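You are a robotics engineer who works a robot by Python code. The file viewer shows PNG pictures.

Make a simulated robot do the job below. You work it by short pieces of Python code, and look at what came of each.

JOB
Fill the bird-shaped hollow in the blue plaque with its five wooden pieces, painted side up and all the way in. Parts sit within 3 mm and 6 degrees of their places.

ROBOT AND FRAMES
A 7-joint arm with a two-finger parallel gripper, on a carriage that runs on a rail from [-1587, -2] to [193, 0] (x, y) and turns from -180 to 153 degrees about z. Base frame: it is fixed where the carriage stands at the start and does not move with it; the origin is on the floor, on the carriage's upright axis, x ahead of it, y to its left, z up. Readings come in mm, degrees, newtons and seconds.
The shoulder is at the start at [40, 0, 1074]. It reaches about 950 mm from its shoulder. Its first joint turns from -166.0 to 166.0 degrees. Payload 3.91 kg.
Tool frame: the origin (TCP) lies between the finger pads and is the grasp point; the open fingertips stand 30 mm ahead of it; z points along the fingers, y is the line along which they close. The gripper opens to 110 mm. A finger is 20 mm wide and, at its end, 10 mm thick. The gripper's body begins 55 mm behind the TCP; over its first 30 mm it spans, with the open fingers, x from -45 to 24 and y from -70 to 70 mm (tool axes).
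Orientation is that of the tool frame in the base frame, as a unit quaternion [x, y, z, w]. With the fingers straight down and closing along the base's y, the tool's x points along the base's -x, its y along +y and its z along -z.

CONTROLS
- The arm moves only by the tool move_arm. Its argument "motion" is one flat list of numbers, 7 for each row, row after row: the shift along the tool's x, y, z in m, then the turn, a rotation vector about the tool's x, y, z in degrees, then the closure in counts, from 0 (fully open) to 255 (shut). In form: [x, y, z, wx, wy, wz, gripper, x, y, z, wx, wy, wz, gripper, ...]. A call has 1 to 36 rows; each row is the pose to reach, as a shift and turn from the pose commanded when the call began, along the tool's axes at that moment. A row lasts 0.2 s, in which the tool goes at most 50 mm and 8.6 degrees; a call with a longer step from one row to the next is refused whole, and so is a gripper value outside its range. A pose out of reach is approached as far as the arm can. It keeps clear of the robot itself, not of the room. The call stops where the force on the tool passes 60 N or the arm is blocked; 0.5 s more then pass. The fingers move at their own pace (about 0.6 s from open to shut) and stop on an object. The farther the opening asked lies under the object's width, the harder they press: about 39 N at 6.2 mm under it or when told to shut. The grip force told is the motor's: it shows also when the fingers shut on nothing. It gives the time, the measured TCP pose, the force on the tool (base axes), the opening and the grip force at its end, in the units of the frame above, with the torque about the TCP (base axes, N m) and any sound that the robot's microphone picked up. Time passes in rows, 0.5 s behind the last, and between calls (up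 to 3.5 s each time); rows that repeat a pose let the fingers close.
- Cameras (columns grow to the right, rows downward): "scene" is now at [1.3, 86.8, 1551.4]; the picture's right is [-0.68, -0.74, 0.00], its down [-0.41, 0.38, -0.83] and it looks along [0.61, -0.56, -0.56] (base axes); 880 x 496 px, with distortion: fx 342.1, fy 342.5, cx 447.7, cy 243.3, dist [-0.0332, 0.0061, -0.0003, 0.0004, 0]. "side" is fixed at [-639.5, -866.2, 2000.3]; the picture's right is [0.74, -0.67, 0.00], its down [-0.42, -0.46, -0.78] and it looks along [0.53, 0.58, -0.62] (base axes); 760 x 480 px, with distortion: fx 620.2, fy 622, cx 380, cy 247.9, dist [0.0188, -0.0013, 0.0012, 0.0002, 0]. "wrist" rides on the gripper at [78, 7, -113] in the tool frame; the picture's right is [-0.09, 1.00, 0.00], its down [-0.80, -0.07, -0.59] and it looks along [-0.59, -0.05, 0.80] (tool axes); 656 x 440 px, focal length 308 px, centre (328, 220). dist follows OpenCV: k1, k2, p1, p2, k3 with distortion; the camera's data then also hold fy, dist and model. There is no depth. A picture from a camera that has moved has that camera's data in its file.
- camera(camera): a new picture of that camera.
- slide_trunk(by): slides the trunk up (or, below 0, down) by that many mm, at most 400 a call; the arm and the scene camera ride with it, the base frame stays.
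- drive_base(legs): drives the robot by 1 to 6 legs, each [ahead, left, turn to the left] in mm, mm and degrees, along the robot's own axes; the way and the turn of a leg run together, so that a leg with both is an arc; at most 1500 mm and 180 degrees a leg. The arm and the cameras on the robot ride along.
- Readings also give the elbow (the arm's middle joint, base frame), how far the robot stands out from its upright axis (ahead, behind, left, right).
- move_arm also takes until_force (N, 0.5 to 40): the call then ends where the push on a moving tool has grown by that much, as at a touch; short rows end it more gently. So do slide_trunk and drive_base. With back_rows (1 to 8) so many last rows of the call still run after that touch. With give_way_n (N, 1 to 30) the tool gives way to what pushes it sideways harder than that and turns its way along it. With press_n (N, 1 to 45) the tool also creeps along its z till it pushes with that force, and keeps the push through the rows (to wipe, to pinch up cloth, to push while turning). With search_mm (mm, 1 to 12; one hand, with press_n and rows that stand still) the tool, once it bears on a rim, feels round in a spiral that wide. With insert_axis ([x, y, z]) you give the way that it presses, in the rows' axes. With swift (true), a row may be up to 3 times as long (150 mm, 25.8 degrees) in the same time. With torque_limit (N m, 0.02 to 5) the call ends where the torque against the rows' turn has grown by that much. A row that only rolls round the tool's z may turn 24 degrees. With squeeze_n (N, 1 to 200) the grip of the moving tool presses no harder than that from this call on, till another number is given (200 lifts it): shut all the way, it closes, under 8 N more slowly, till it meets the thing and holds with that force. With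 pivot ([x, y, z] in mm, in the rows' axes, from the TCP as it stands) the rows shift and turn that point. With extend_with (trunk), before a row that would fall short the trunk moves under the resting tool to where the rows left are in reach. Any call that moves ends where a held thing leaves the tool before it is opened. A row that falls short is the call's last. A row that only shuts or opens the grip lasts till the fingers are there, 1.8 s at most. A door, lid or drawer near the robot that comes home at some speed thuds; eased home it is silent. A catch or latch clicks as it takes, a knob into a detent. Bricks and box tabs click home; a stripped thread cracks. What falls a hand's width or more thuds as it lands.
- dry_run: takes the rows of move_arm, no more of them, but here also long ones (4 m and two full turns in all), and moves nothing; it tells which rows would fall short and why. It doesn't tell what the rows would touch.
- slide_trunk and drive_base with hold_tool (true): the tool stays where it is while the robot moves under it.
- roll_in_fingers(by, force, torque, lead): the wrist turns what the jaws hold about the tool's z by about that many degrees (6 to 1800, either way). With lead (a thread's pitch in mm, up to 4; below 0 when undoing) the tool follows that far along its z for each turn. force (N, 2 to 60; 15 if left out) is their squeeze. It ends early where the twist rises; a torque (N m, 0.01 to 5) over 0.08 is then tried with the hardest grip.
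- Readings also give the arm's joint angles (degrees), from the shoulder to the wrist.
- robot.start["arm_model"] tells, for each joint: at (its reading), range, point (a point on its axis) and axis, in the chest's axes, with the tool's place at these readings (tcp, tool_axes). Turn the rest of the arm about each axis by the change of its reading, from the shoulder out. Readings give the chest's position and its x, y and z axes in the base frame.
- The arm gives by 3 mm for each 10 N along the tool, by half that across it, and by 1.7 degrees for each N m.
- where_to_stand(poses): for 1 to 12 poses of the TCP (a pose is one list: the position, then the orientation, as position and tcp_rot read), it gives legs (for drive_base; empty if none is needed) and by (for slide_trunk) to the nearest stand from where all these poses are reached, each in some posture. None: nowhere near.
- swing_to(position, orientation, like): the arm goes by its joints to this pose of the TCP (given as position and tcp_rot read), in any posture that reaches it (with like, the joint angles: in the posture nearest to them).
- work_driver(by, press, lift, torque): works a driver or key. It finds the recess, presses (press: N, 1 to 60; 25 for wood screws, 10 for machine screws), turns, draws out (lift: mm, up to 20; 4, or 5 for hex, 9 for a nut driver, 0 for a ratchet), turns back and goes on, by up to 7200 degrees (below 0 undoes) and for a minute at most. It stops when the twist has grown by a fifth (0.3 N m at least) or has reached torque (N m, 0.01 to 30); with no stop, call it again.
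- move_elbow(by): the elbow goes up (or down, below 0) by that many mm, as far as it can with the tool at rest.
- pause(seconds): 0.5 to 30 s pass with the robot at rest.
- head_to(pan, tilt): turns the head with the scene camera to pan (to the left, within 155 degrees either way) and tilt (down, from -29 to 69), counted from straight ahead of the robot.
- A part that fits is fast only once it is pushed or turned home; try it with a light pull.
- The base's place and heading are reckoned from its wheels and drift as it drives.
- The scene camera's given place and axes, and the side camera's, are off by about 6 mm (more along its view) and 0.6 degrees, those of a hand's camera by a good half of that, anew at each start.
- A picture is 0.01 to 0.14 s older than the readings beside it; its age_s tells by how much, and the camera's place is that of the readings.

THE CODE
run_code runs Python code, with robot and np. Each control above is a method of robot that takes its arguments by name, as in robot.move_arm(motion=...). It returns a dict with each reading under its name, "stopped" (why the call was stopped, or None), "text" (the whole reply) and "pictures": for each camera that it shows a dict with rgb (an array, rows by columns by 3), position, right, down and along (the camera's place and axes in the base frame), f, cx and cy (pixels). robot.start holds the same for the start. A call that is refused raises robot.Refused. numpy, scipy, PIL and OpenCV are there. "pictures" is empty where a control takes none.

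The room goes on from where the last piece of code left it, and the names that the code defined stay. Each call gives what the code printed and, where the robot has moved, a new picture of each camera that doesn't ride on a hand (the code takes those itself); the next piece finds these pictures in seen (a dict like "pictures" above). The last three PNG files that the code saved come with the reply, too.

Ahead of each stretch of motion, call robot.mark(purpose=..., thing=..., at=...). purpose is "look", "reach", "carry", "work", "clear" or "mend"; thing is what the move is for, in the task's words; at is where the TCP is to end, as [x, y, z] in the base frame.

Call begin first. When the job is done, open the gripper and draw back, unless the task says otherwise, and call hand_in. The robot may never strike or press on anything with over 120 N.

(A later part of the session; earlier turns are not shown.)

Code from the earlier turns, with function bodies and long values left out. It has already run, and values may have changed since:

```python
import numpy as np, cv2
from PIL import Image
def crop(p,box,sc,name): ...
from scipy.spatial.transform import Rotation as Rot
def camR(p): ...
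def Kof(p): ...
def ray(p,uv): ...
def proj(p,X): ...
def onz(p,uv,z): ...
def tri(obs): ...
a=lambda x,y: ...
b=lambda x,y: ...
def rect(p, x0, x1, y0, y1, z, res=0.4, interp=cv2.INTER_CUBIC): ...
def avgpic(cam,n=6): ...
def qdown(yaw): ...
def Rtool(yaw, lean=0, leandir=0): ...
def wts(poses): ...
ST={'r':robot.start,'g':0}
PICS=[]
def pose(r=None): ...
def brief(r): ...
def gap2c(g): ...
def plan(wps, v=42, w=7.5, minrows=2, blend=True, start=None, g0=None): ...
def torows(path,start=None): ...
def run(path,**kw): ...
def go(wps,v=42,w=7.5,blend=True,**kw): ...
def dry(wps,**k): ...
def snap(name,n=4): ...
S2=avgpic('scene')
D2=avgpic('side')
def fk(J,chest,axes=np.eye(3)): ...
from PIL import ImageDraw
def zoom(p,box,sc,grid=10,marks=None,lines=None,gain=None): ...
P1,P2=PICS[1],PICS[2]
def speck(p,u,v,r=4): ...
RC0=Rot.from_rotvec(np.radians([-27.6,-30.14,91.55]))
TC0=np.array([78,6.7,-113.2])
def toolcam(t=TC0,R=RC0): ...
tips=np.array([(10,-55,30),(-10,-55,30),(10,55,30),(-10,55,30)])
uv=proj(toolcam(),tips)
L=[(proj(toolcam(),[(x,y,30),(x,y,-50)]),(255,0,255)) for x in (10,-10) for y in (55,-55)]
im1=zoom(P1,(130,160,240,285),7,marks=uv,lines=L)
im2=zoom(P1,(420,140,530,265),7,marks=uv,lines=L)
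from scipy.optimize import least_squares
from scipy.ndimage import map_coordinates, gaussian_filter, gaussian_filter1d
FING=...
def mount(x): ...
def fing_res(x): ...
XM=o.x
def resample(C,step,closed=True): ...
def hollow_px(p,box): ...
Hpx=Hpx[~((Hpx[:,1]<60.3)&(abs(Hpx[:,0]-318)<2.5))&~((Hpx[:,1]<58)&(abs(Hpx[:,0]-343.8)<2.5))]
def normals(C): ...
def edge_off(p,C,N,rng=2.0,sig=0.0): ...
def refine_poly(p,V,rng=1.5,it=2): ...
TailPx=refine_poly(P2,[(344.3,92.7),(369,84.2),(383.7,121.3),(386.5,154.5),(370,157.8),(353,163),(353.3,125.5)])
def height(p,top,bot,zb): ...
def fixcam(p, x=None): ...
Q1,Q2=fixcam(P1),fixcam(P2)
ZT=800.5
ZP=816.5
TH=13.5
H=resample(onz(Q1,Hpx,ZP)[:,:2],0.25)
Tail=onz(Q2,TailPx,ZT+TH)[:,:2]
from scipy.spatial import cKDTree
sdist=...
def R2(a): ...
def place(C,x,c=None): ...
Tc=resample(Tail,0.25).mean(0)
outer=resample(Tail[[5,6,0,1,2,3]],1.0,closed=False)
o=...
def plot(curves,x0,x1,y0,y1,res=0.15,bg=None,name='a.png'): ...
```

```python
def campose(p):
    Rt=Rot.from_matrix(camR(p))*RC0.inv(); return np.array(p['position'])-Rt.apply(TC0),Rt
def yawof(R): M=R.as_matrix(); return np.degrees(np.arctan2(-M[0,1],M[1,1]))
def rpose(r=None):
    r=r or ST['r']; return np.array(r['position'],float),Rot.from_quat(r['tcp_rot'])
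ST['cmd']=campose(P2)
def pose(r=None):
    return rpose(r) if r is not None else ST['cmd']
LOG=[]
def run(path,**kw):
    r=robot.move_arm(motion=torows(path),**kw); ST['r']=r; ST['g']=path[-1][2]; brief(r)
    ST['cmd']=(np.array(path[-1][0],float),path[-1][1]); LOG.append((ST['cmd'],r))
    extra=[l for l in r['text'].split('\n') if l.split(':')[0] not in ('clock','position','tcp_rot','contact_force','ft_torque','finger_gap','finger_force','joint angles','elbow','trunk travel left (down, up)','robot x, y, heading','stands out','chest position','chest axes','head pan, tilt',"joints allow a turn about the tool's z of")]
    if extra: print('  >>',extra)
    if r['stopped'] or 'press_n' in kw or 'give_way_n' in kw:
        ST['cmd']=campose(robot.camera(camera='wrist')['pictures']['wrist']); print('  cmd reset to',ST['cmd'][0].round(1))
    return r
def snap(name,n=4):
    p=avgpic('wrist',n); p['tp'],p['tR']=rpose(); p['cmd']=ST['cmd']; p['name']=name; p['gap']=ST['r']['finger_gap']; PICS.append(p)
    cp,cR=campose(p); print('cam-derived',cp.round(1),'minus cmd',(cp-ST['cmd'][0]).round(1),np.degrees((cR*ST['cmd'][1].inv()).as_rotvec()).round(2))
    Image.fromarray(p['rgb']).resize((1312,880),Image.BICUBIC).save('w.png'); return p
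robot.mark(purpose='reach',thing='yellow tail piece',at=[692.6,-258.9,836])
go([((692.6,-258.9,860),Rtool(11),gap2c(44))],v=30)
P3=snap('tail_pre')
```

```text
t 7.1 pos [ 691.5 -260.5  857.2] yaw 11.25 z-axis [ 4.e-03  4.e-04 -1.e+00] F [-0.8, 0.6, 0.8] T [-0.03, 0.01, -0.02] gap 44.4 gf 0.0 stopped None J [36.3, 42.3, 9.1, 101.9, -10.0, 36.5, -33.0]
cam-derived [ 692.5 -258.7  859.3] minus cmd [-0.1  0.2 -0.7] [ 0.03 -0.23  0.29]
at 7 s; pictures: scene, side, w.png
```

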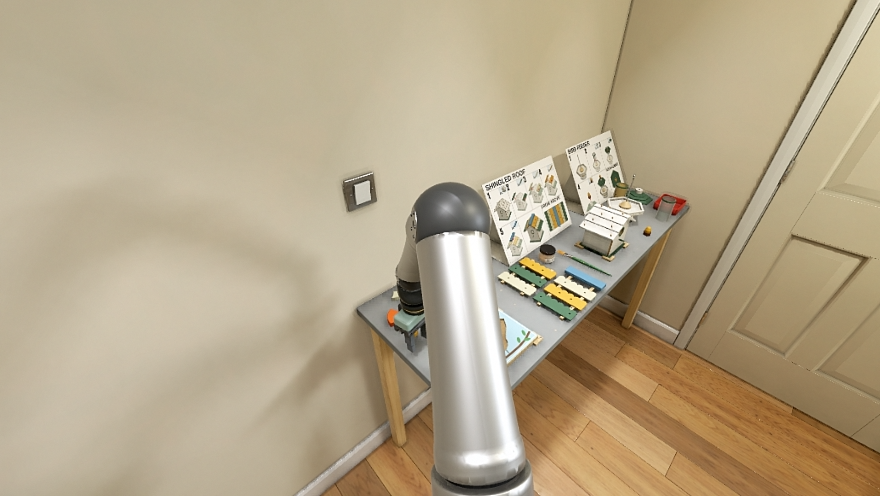

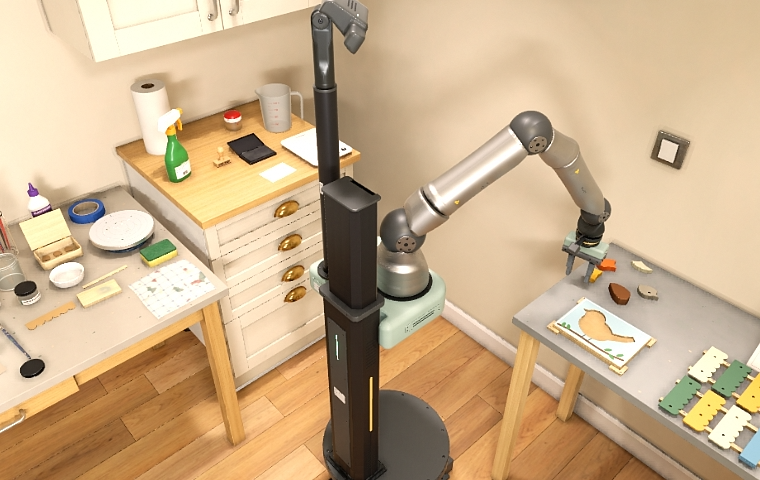

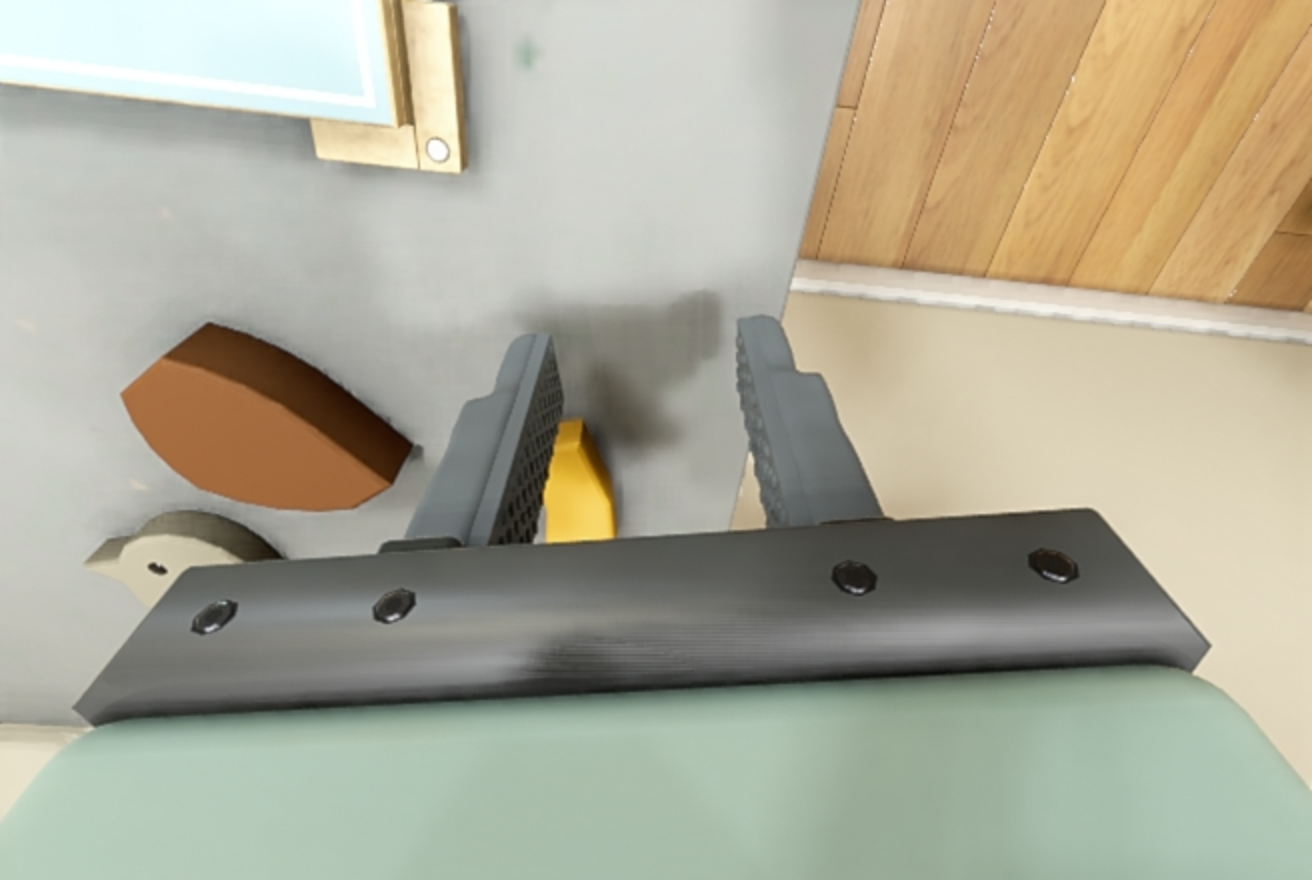

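```python
D3=avgpic('side');S3=avgpic('scene')
Image.fromarray(np.hstack([np.array(zoom(D2,(550,220,670,320),6)),np.array(zoom(D3,(550,220,670,320),6))])).save('a.png')
Q3=fixcam(P3)
Image.fromarray(np.hstack([rect(Q2,620,860,-460,-210,813,0.35),rect(Q3,620,860,-460,-210,813,0.35)])).save('b.png')
zoom(P3,(230,140,430,285),6).save('c.png')
print(ST['r']['text'])
```

```text
clock: 7.1
position: [691.5, -260.5, 857.2]
tcp_rot: [-0.098, 0.995, 0.0, 0.002]
contact_force: [-0.8, 0.6, 0.8]
ft_torque: [-0.03, 0.01, -0.02]
finger_gap: 44.4
finger_force: 0.0
joint angles: [36.3, 42.3, 9.1, 101.9, -10.0, 36.5, -33.0]
elbow: [467.2, -165.8, 1326.9]
joints allow a turn about the tool's z of: [260.0, -180.0]
trunk travel left (down, up): [-519.0, 71.0]
robot x, y, heading: [195.0, -3.2, -0.2]
stands out: [555.0, 1992.0, 230.0, 317.0]
chest position: [194.1, 0.5, 1073.6]
chest axes: [[1.0, -0.0032, 0.0], [0.0032, 1.0, 0.0], [0.0, 0.0, 1.0]]
head pan, tilt: [-42.6, 34.0]
at 7 s; pictures: a.png, b.png, c.png
```

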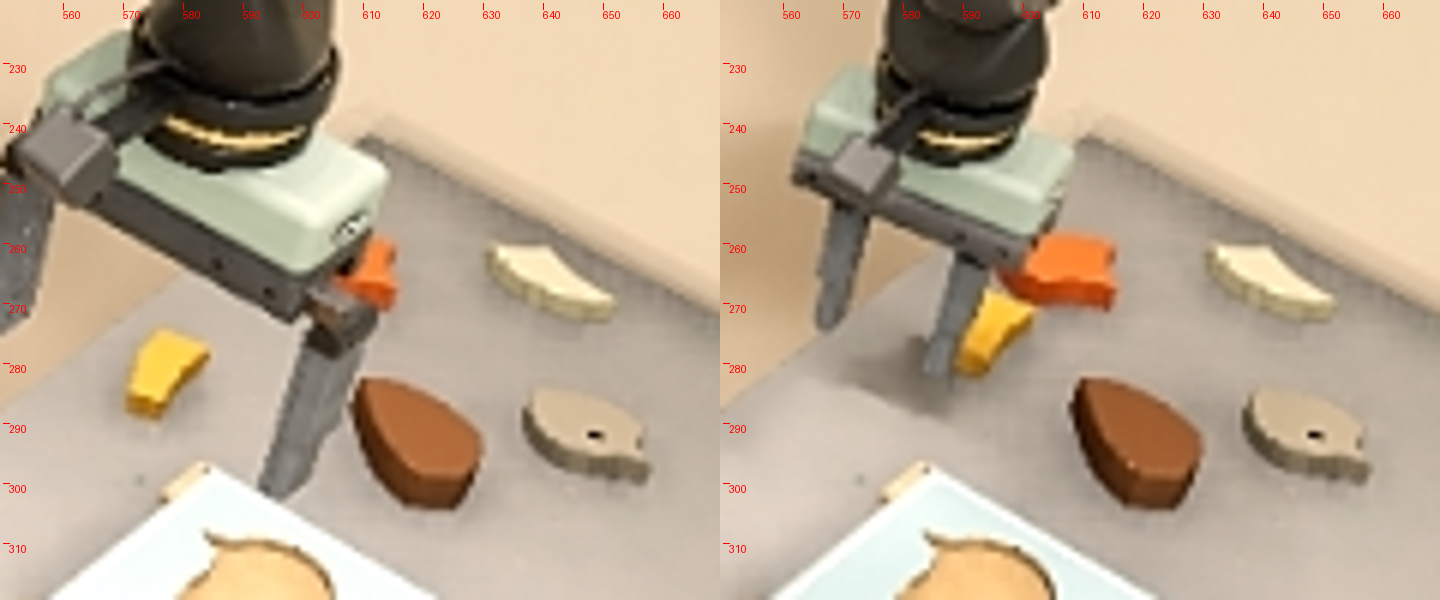

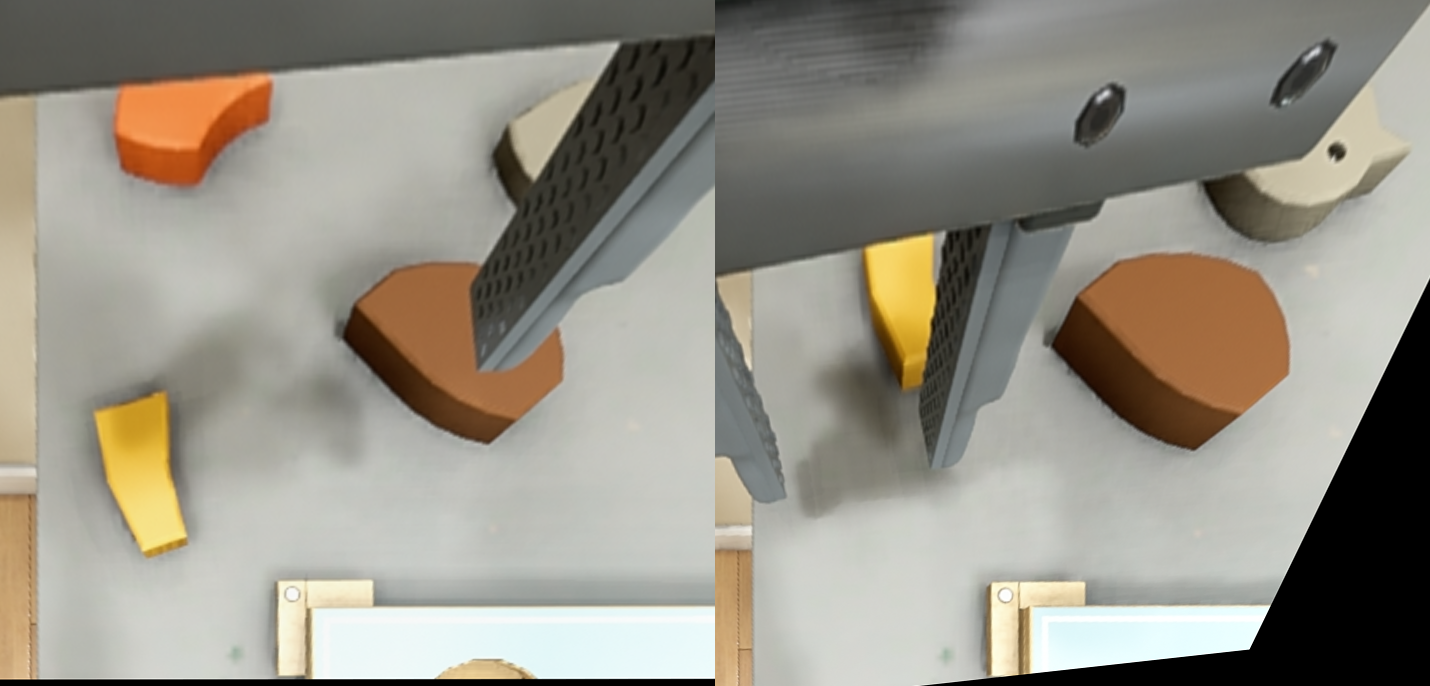

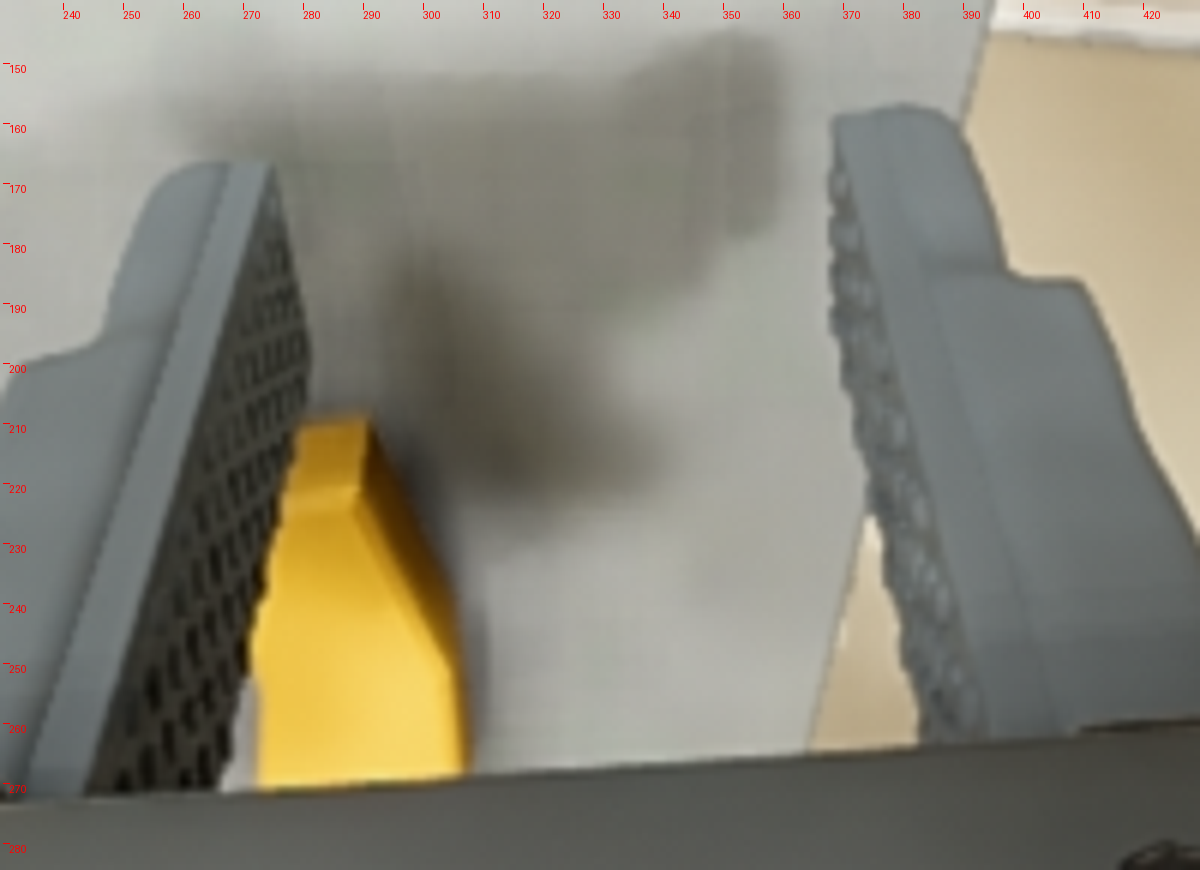

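```python
FING.append(dict(gap=44.4,pts=[((1,-1),(274.6,166.3)),((1,1),(368.5,158.7))],edge=[((1,-1),(243.3,272)),((1,1),(394,263))]))
o=least_squares(fing_res,np.zeros(8));print(o.x.round(2),o.fun.round(1));XM=o.x
Q1,Q2,Q3=fixcam(P1),fixcam(P2),fixcam(P3)
def blob(p,u,v,r,ch):
    f=p['f32'][v-r:v+r+1,u-r:u+r+1]; w=f@np.array(ch,float); w=w-np.median(w); w=np.clip(w-0.3*w.max(),0,None); yy,xx=np.mgrid[-r:r+1,-r:r+1]
    return (u+(w*xx).sum()/w.sum(),v+(w*yy).sum()/w.sum())
g2,g3=blob(P2,317,18,9,(-1,1,0)),blob(P3,263,26,11,(-1,1,0));print('green',tri([(Q2,g2),(Q3,g3)]))
print('screw',tri([(Q2,blob(P2,286,58,6,(-1,0,1))),(Q3,blob(P3,218,74,8,(-1,0,1)))]))
print('speck',tri([(Q1,(315.9,249.9)),(Q2,(129.06,147.8)),(Q3,blob(P3,13,162,6,(1,0,-1)))]))
print('brown bot',tri([(Q1,(365.2,242.3)),(Q2,(196.5,139.3)),(Q3,(104.3,160.5))]))
print('brown top',tri([(Q1,(366.3,255.2)),(Q2,(185.8,150.6)),(Q3,(81,177.5))]))
print('tail',height(Q3,(288.7,221.3),(290.8,208.6),800.5))
print(onz(Q3,[(288.7,221.3),(304.6,251.5),(306,268),(272.5,255),(272.5,270)],813.5).round(1))
print(onz(Q2,TailPx,813.5).round(1))
print('orange',onz(Q2,[(335,237.3),(340,236.7),(365,241.5),(309,255.5)],800.5).round(1))
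zoom(P3,(35,150,215,310),6).save('a.png')
Image.fromarray(np.hstack([rect(S2,640,940,-460,-200,820,0.5),rect(S3,640,940,-460,-200,820,0.5)])).save('b.png')
```

```text
[-1.86  1.93  5.77 -0.12  0.07 -0.08 -0.19  0.71] [-0.4  0.3  0.6 -0.5  0.6  0.  -0.2 -0.5 -0.4  0.6 -0.7  0.1  0.3 -0.4
  0.2 -0.2  0.5 -0.5  0.5  1.4 -0.3  0.2 -0.2 -0.3  0.7]
green (array([ 632.69216152, -292.75537521,  799.9018254 ]), [np.float64(0.07150524558947295), np.float64(0.07150524558946192)])
screw (array([ 653.26776928, -312.71728666,  808.15817258]), [np.float64(0.121530991589158), np.float64(0.12153099158891029)])
speck (array([ 717.22598741, -441.1658095 ,  799.03675512]), [np.float64(0.6070888031257242), np.float64(0.4195702839676733), np.float64(0.24098552454922803)])
brown bot (array([ 709.74629045, -386.20876729,  800.56747434]), [np.float64(0.6690343868794929), np.float64(0.3616085503202095), np.float64(0.32087554852486455)])
brown top (array([ 710.13149276, -387.10404185,  820.55961335]), [np.float64(0.6465377527109237), np.float64(0.3698357029670634), np.float64(0.3299703398014941)])
tail (np.float64(13.794670999492546), array([0.0178255 , 0.00292183]))
[[ 732.5 -276.2  813.5]
 [ 756.7 -264.8  813.5]
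 [ 772.2 -262.8  813.5]
 [ 762.2 -286.1  813.5]
 [ 776.7 -286.1  813.5]]
[[ 672.5 -275.3  813.5]
 [ 667.3 -260.   813.5]
 [ 691.4 -247.9  813.5]
 [ 716.  -243.2  813.5]
 [ 719.1 -256.5  813.5]
 [ 723.6 -268.1  813.5]
 [ 695.3 -269.4  813.5]]
orange [[ 805.7 -279.3  800.5]
 [ 804.9 -274.7  800.5]
 [ 810.9 -250.7  800.5]
 [ 828.9 -304.7  800.5]]
at 7 s; pictures: a.png, b.png
```

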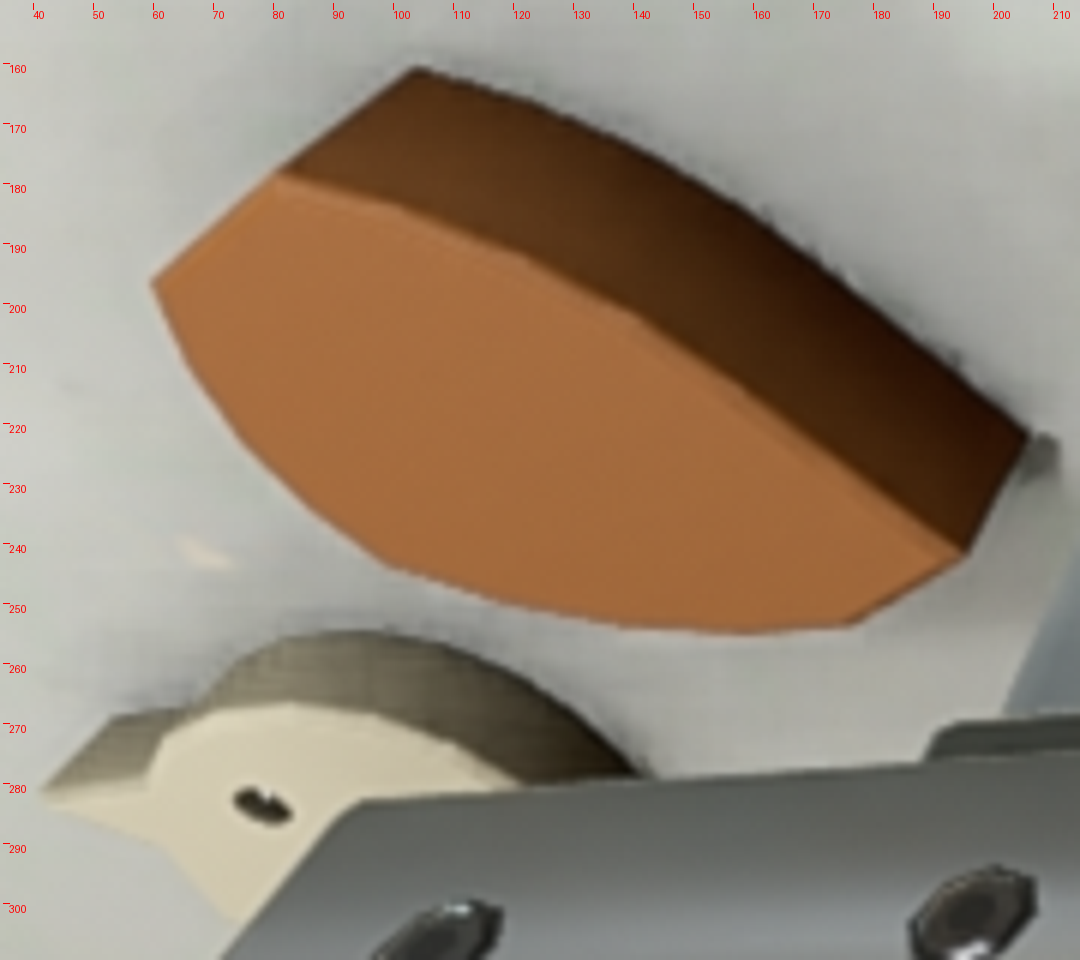

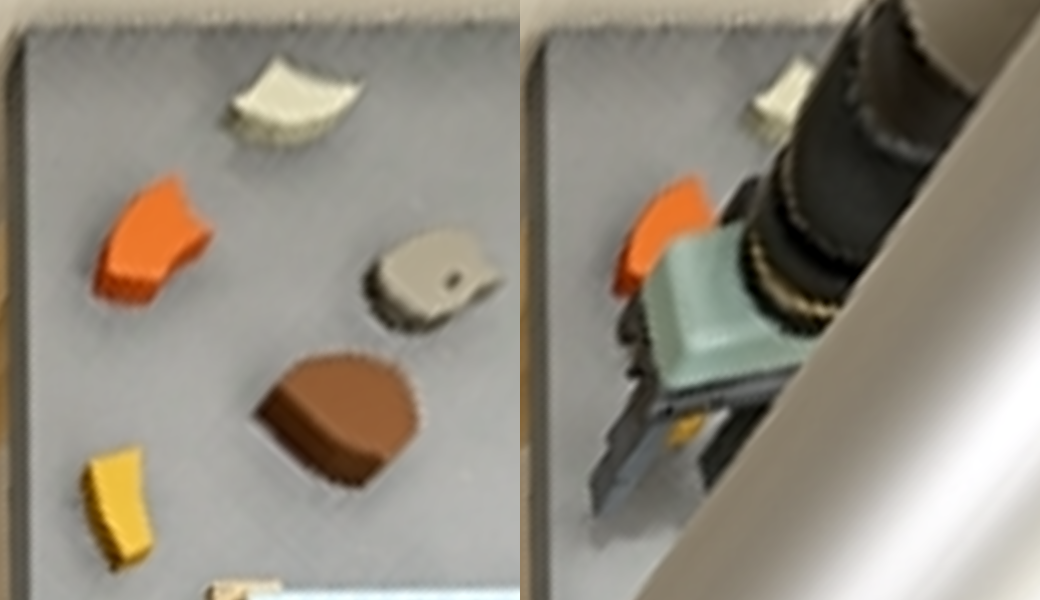

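```python
ZT=800.0
robot.mark(purpose='reach',thing='yellow tail piece',at=[757.9,-276,836])
go([((757.9,-276,856),Rtool(9),gap2c(44))],v=30)
P4=snap('tail_pre2');Q4=fixcam(P4)
zoom(P4,(265,135,385,265),7).save('a.png')
Image.fromarray(rect(Q4,690,860,-460,-210,814,0.25)).save('b.png')
```

```text
t 8.5 pos [ 756.8 -276.2  855.4] yaw 9.40 z-axis [ 0.0018  0.0022 -1.    ] F [0.6, 0.3, 0.5] T [0.02, -0.03, -0.01] gap 44.4 gf 0.1 stopped None J [34.3, 49.9, 10.0, 86.5, -10.7, 44.5, -29.9]
cam-derived [ 756.5 -276.2  854.5] minus cmd [-1.4 -0.2 -1.5] [ 0.03 -0.    0.56]
at 8 s; pictures: scene, side, w.png, a.png, b.png
```

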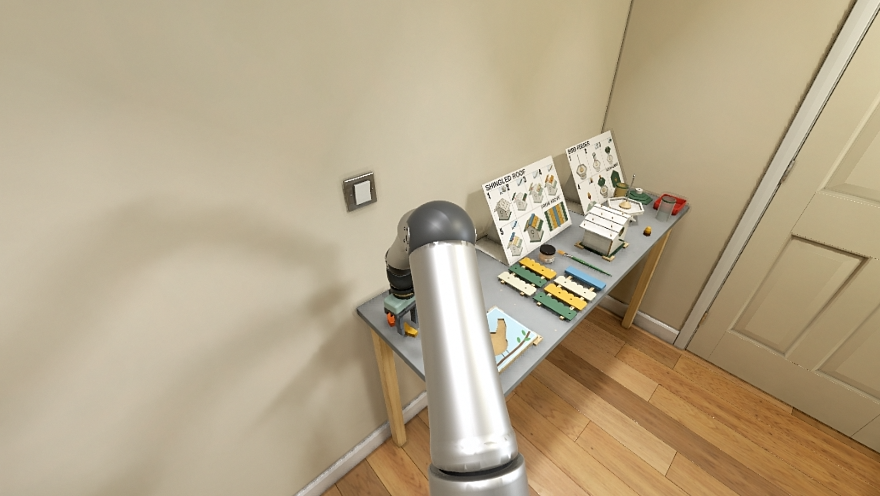

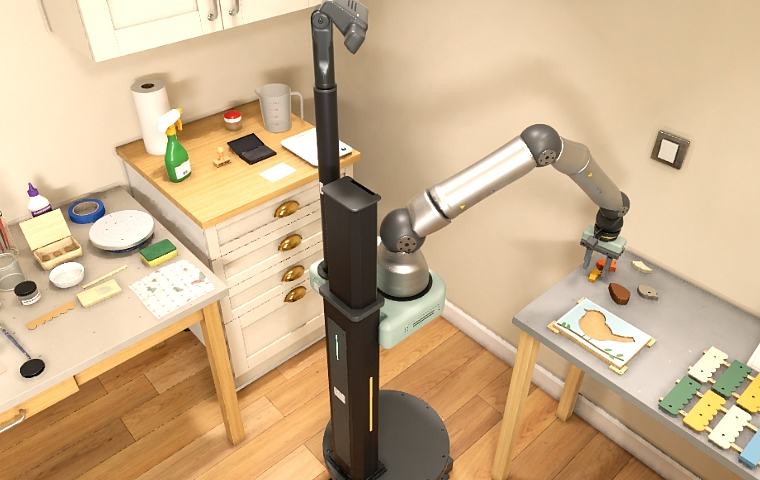

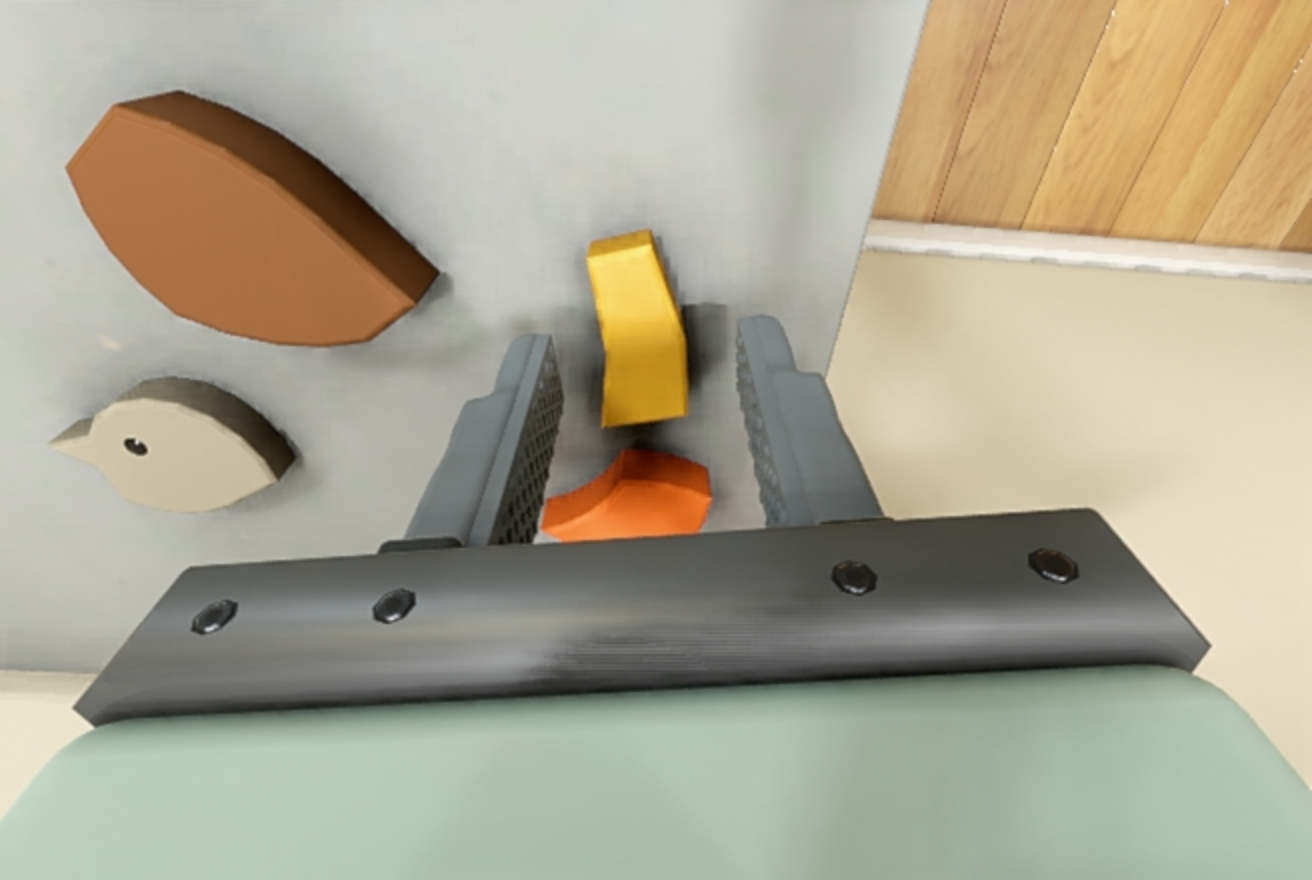

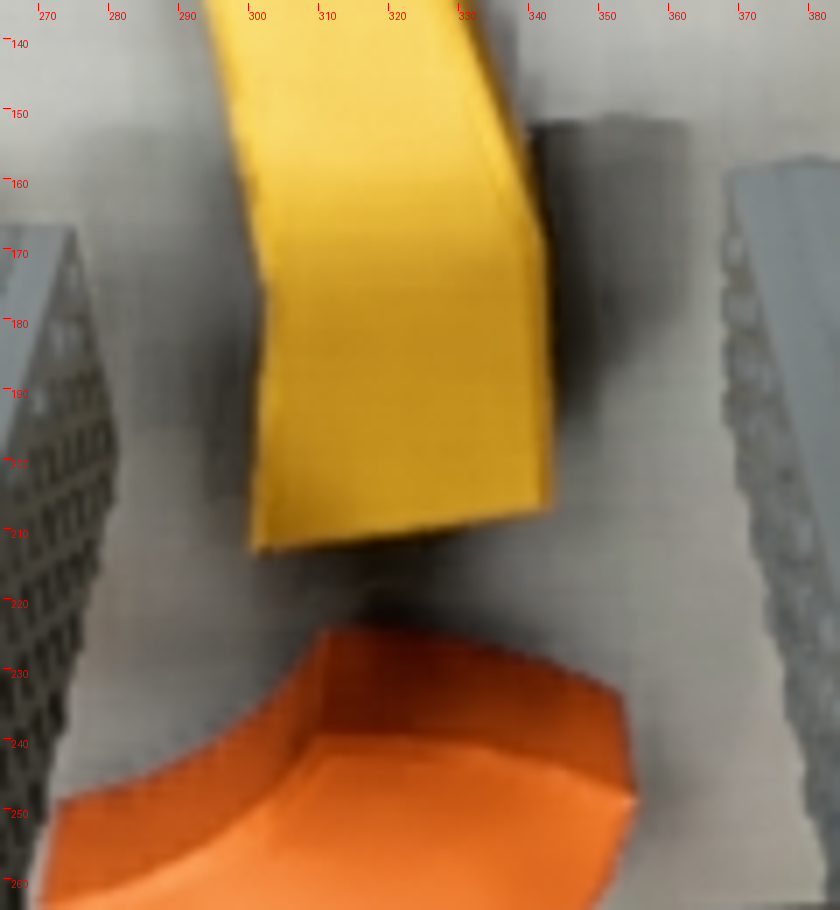

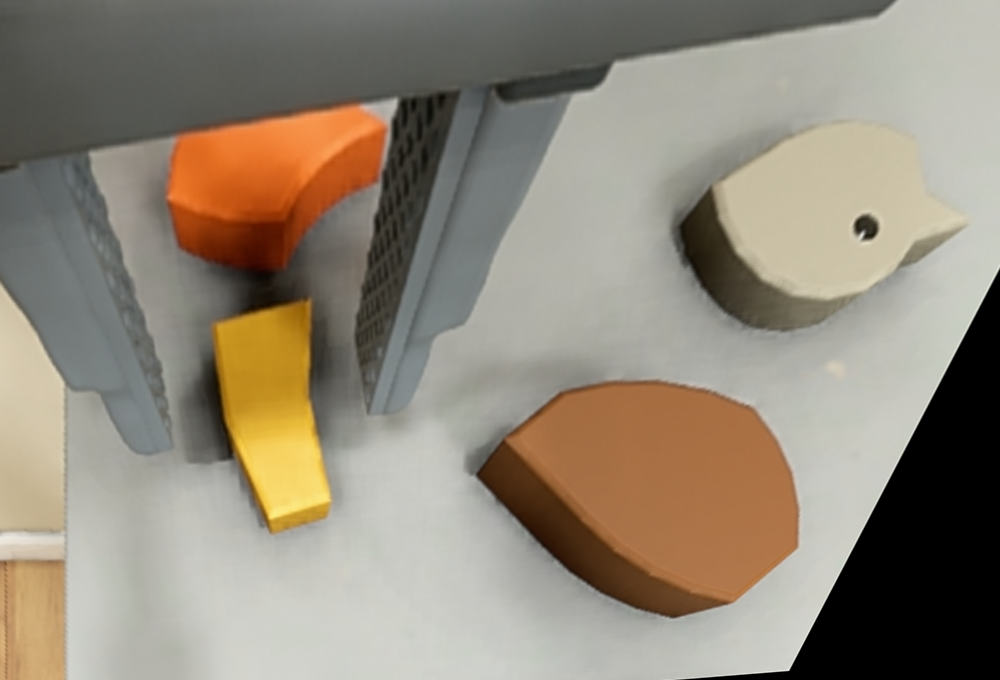

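```python
TailPx4=refine_poly(P4,[(293,128.5),(326.3,120.8),(342.3,168),(343.3,207),(322,210.5),(300.2,213.2),(302,177)],rng=1.0)
print(TailPx4.round(1))
zoom(P4,(280,105,360,225),8,lines=[(np.vstack([TailPx4,TailPx4[:1]]),(255,0,255))]).save('a.png')
zoom(P4,(25,35,230,185),6).save('b.png')
zoom(P4,(18,180,158,265),9).save('c.png')
Tail=onz(Q4,TailPx4,813.2)[:,:2];print(Tail.round(1))
E=np.roll(Tail,-1,0)-Tail;print(np.degrees(np.arctan2(E[:,1],E[:,0])).round(1),np.linalg.norm(E,axis=1).round(1))
print(height(Q4,(326.3,120.8),(324,114),800),height(Q4,(293,128.5),(295,120),800))
Tc=resample(Tail,0.25).mean(0)
outer=resample(Tail[[5,6,0,1,2,3]],1.0,closed=False)
ZP=816.0;H=resample(onz(Q1,Hpx,ZP)[:,:2],0.25)
o=least_squares(lambda x:sdist(H,place(outer,x,Tc))-x[3],[586,-473,118,0.8],loss='soft_l1',f_scale=.3);print(o.x.round(2),o.fun.round(1));TailFit=o.x
```

```text
[[292.7 128.6]
 [324.8 121.6]
 [342.4 169.7]
 [343.6 206.9]
 [323.4 210.4]
 [300.1 213.3]
 [302.6 177.3]]
[[ 735.2 -292.7]
 [ 730.5 -277.3]
 [ 755.6 -266. ]
 [ 779.5 -262.7]
 [ 782.8 -274.2]
 [ 785.9 -287.8]
 [ 761.8 -287.1]]
[ 106.9   24.3    7.8  -73.7  -77.   178.4 -168. ] [16.2 27.5 24.1 12.  13.9 24.1 27.3]
(np.float64(10.480850395704213), array([-2.43517838, -0.04875927])) (np.float64(12.556823763968856), array([-0.08601872, -0.0211629 ]))
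[ 587.21 -472.75  118.64    0.98] [ 0.2 -0.1  0.   0.3  0.   0.1 -0.  -0.2 -0.2  0.   0.1  0.2  0.2  0.1
 -0.1  0.   0.2  0.1  0.1 -0.  -0.1  0.  -0.1 -0.1  0.  -0.   0.   0.1
 -0.1 -0.2 -0.1 -0.1 -0.3 -0.3 -0.2  0.1  0.2  0.2  0.1  0.1  0.1  0.
  0.  -0.1 -0.1 -0.1 -0.2 -0.   0.1  0.1  0.   0.1  0.2  0.1  0.  -0.2
 -0.   0.2 -0.  -0.   0.1 -0.  -0.  -0.  -0.1 -0.1 -0.  -0.1 -0.   0.1
  0.   0.1 -0.  -0.   0.1  0.1  0.  -0.   0.  -0.   0.  -0.   0.  -0.1
 -0.1 -0.1 -0.1 -0.1 -0.1 -0.2 -0.2 -0.2 -0.1 -0.2 -0.2 -0.1 -0.3 -0.1
  0.   0.   0.1 -0.1  0.   0.   0.1  0.1  0.1  0.  -0.   0.1  0.1  0.1
  0.1  0.1  0.1  0.2  0.1  0.1  0.2]
at 8 s; pictures: a.png, b.png, c.png
```

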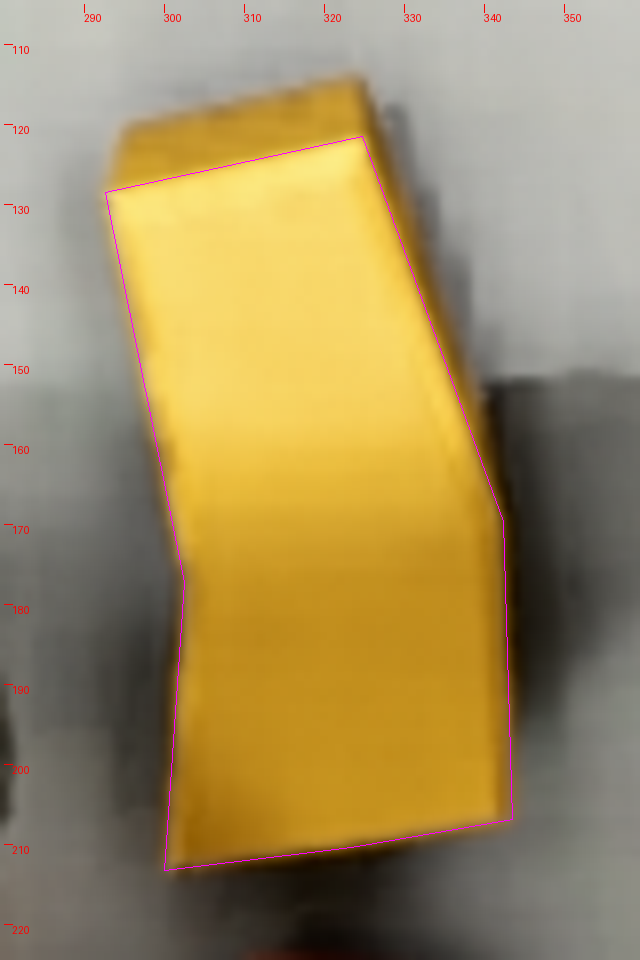

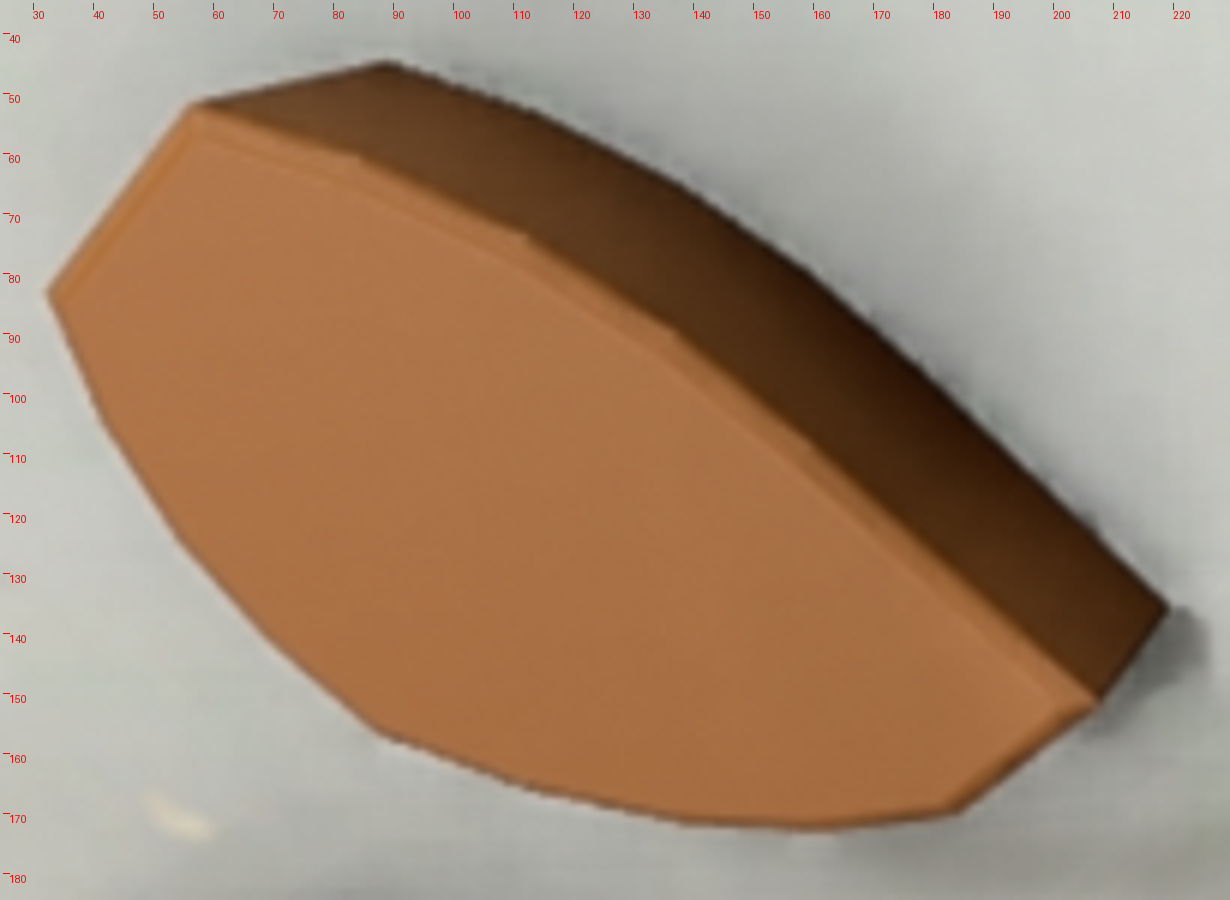

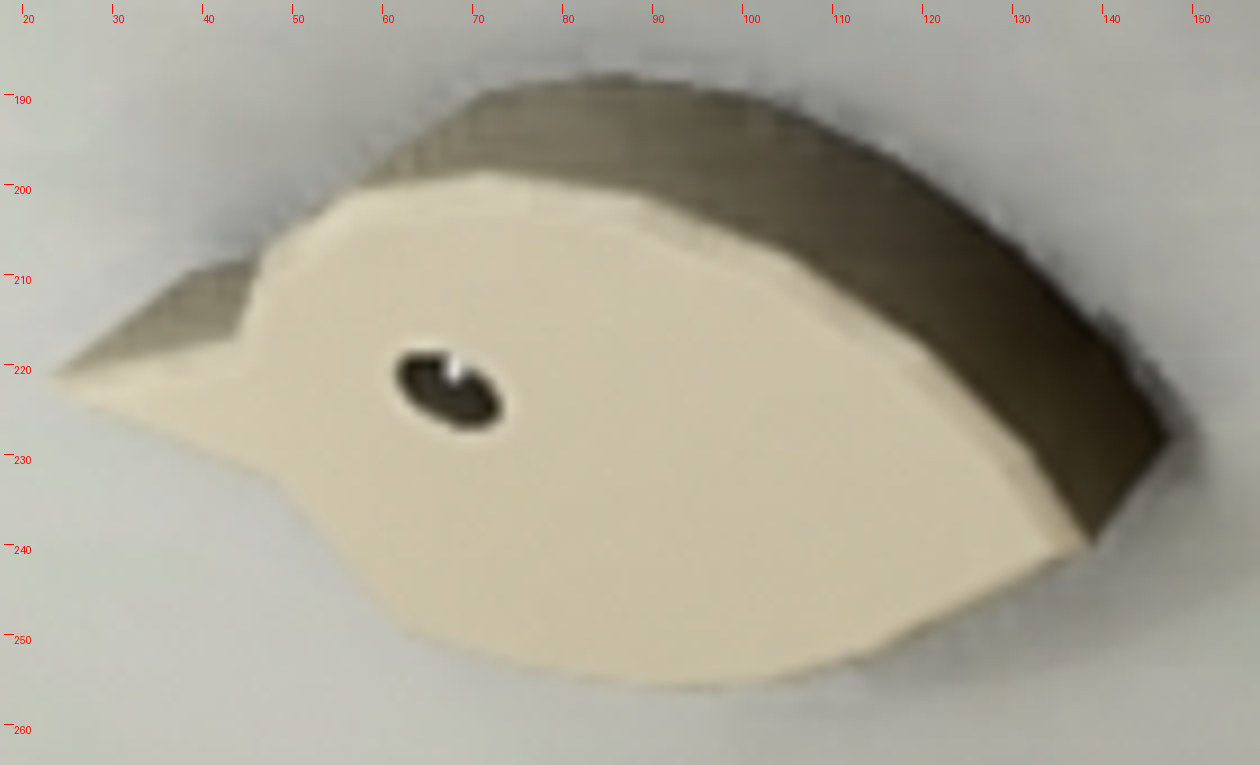

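```python
print('hollow depth',[height(Q1,t,b_,810) for t,b_ in (((241,171.4),(242.2,168)),((372,185.3),(371.5,181.3)))])
ST['cmd']=campose(P4)
G=np.array([756.3,-277.4,836.5])
path=plan([(G,Rtool(8),gap2c(38))],v=15)
go_close=[(G,Rtool(8),255)]*2
robot.mark(purpose='reach',thing='yellow tail piece',at=list(G))
r=run(path+[(G,Rtool(8),gap2c(38))]+go_close,squeeze_n=22)
P5=snap('tail_grip')
```

```text
hollow depth [(np.float64(6.109280888659324), array([-0.35038422, -0.1680828 ])), (np.float64(7.044702724852928), array([ 0.42458987, -0.1006768 ]))]
t 10.6 pos [ 758.  -277.8  835.7] yaw 7.57 z-axis [ 0.0061 -0.0016 -1.    ] F [-0.8, -0.2, 0.5] T [-0.02, -0.01, 0.02] gap 22.1 gf 18.5 stopped None J [33.8, 51.8, 9.1, 86.2, -10.4, 42.6, -28.2]
  >> ['mean force: [-0.1, 0.04, 0.03]']
cam-derived [ 757.9 -277.4  837.1] minus cmd [1.6 0.  0.6] [ 0.01 -0.29 -0.46]
at 11 s; pictures: scene, side, w.png
```

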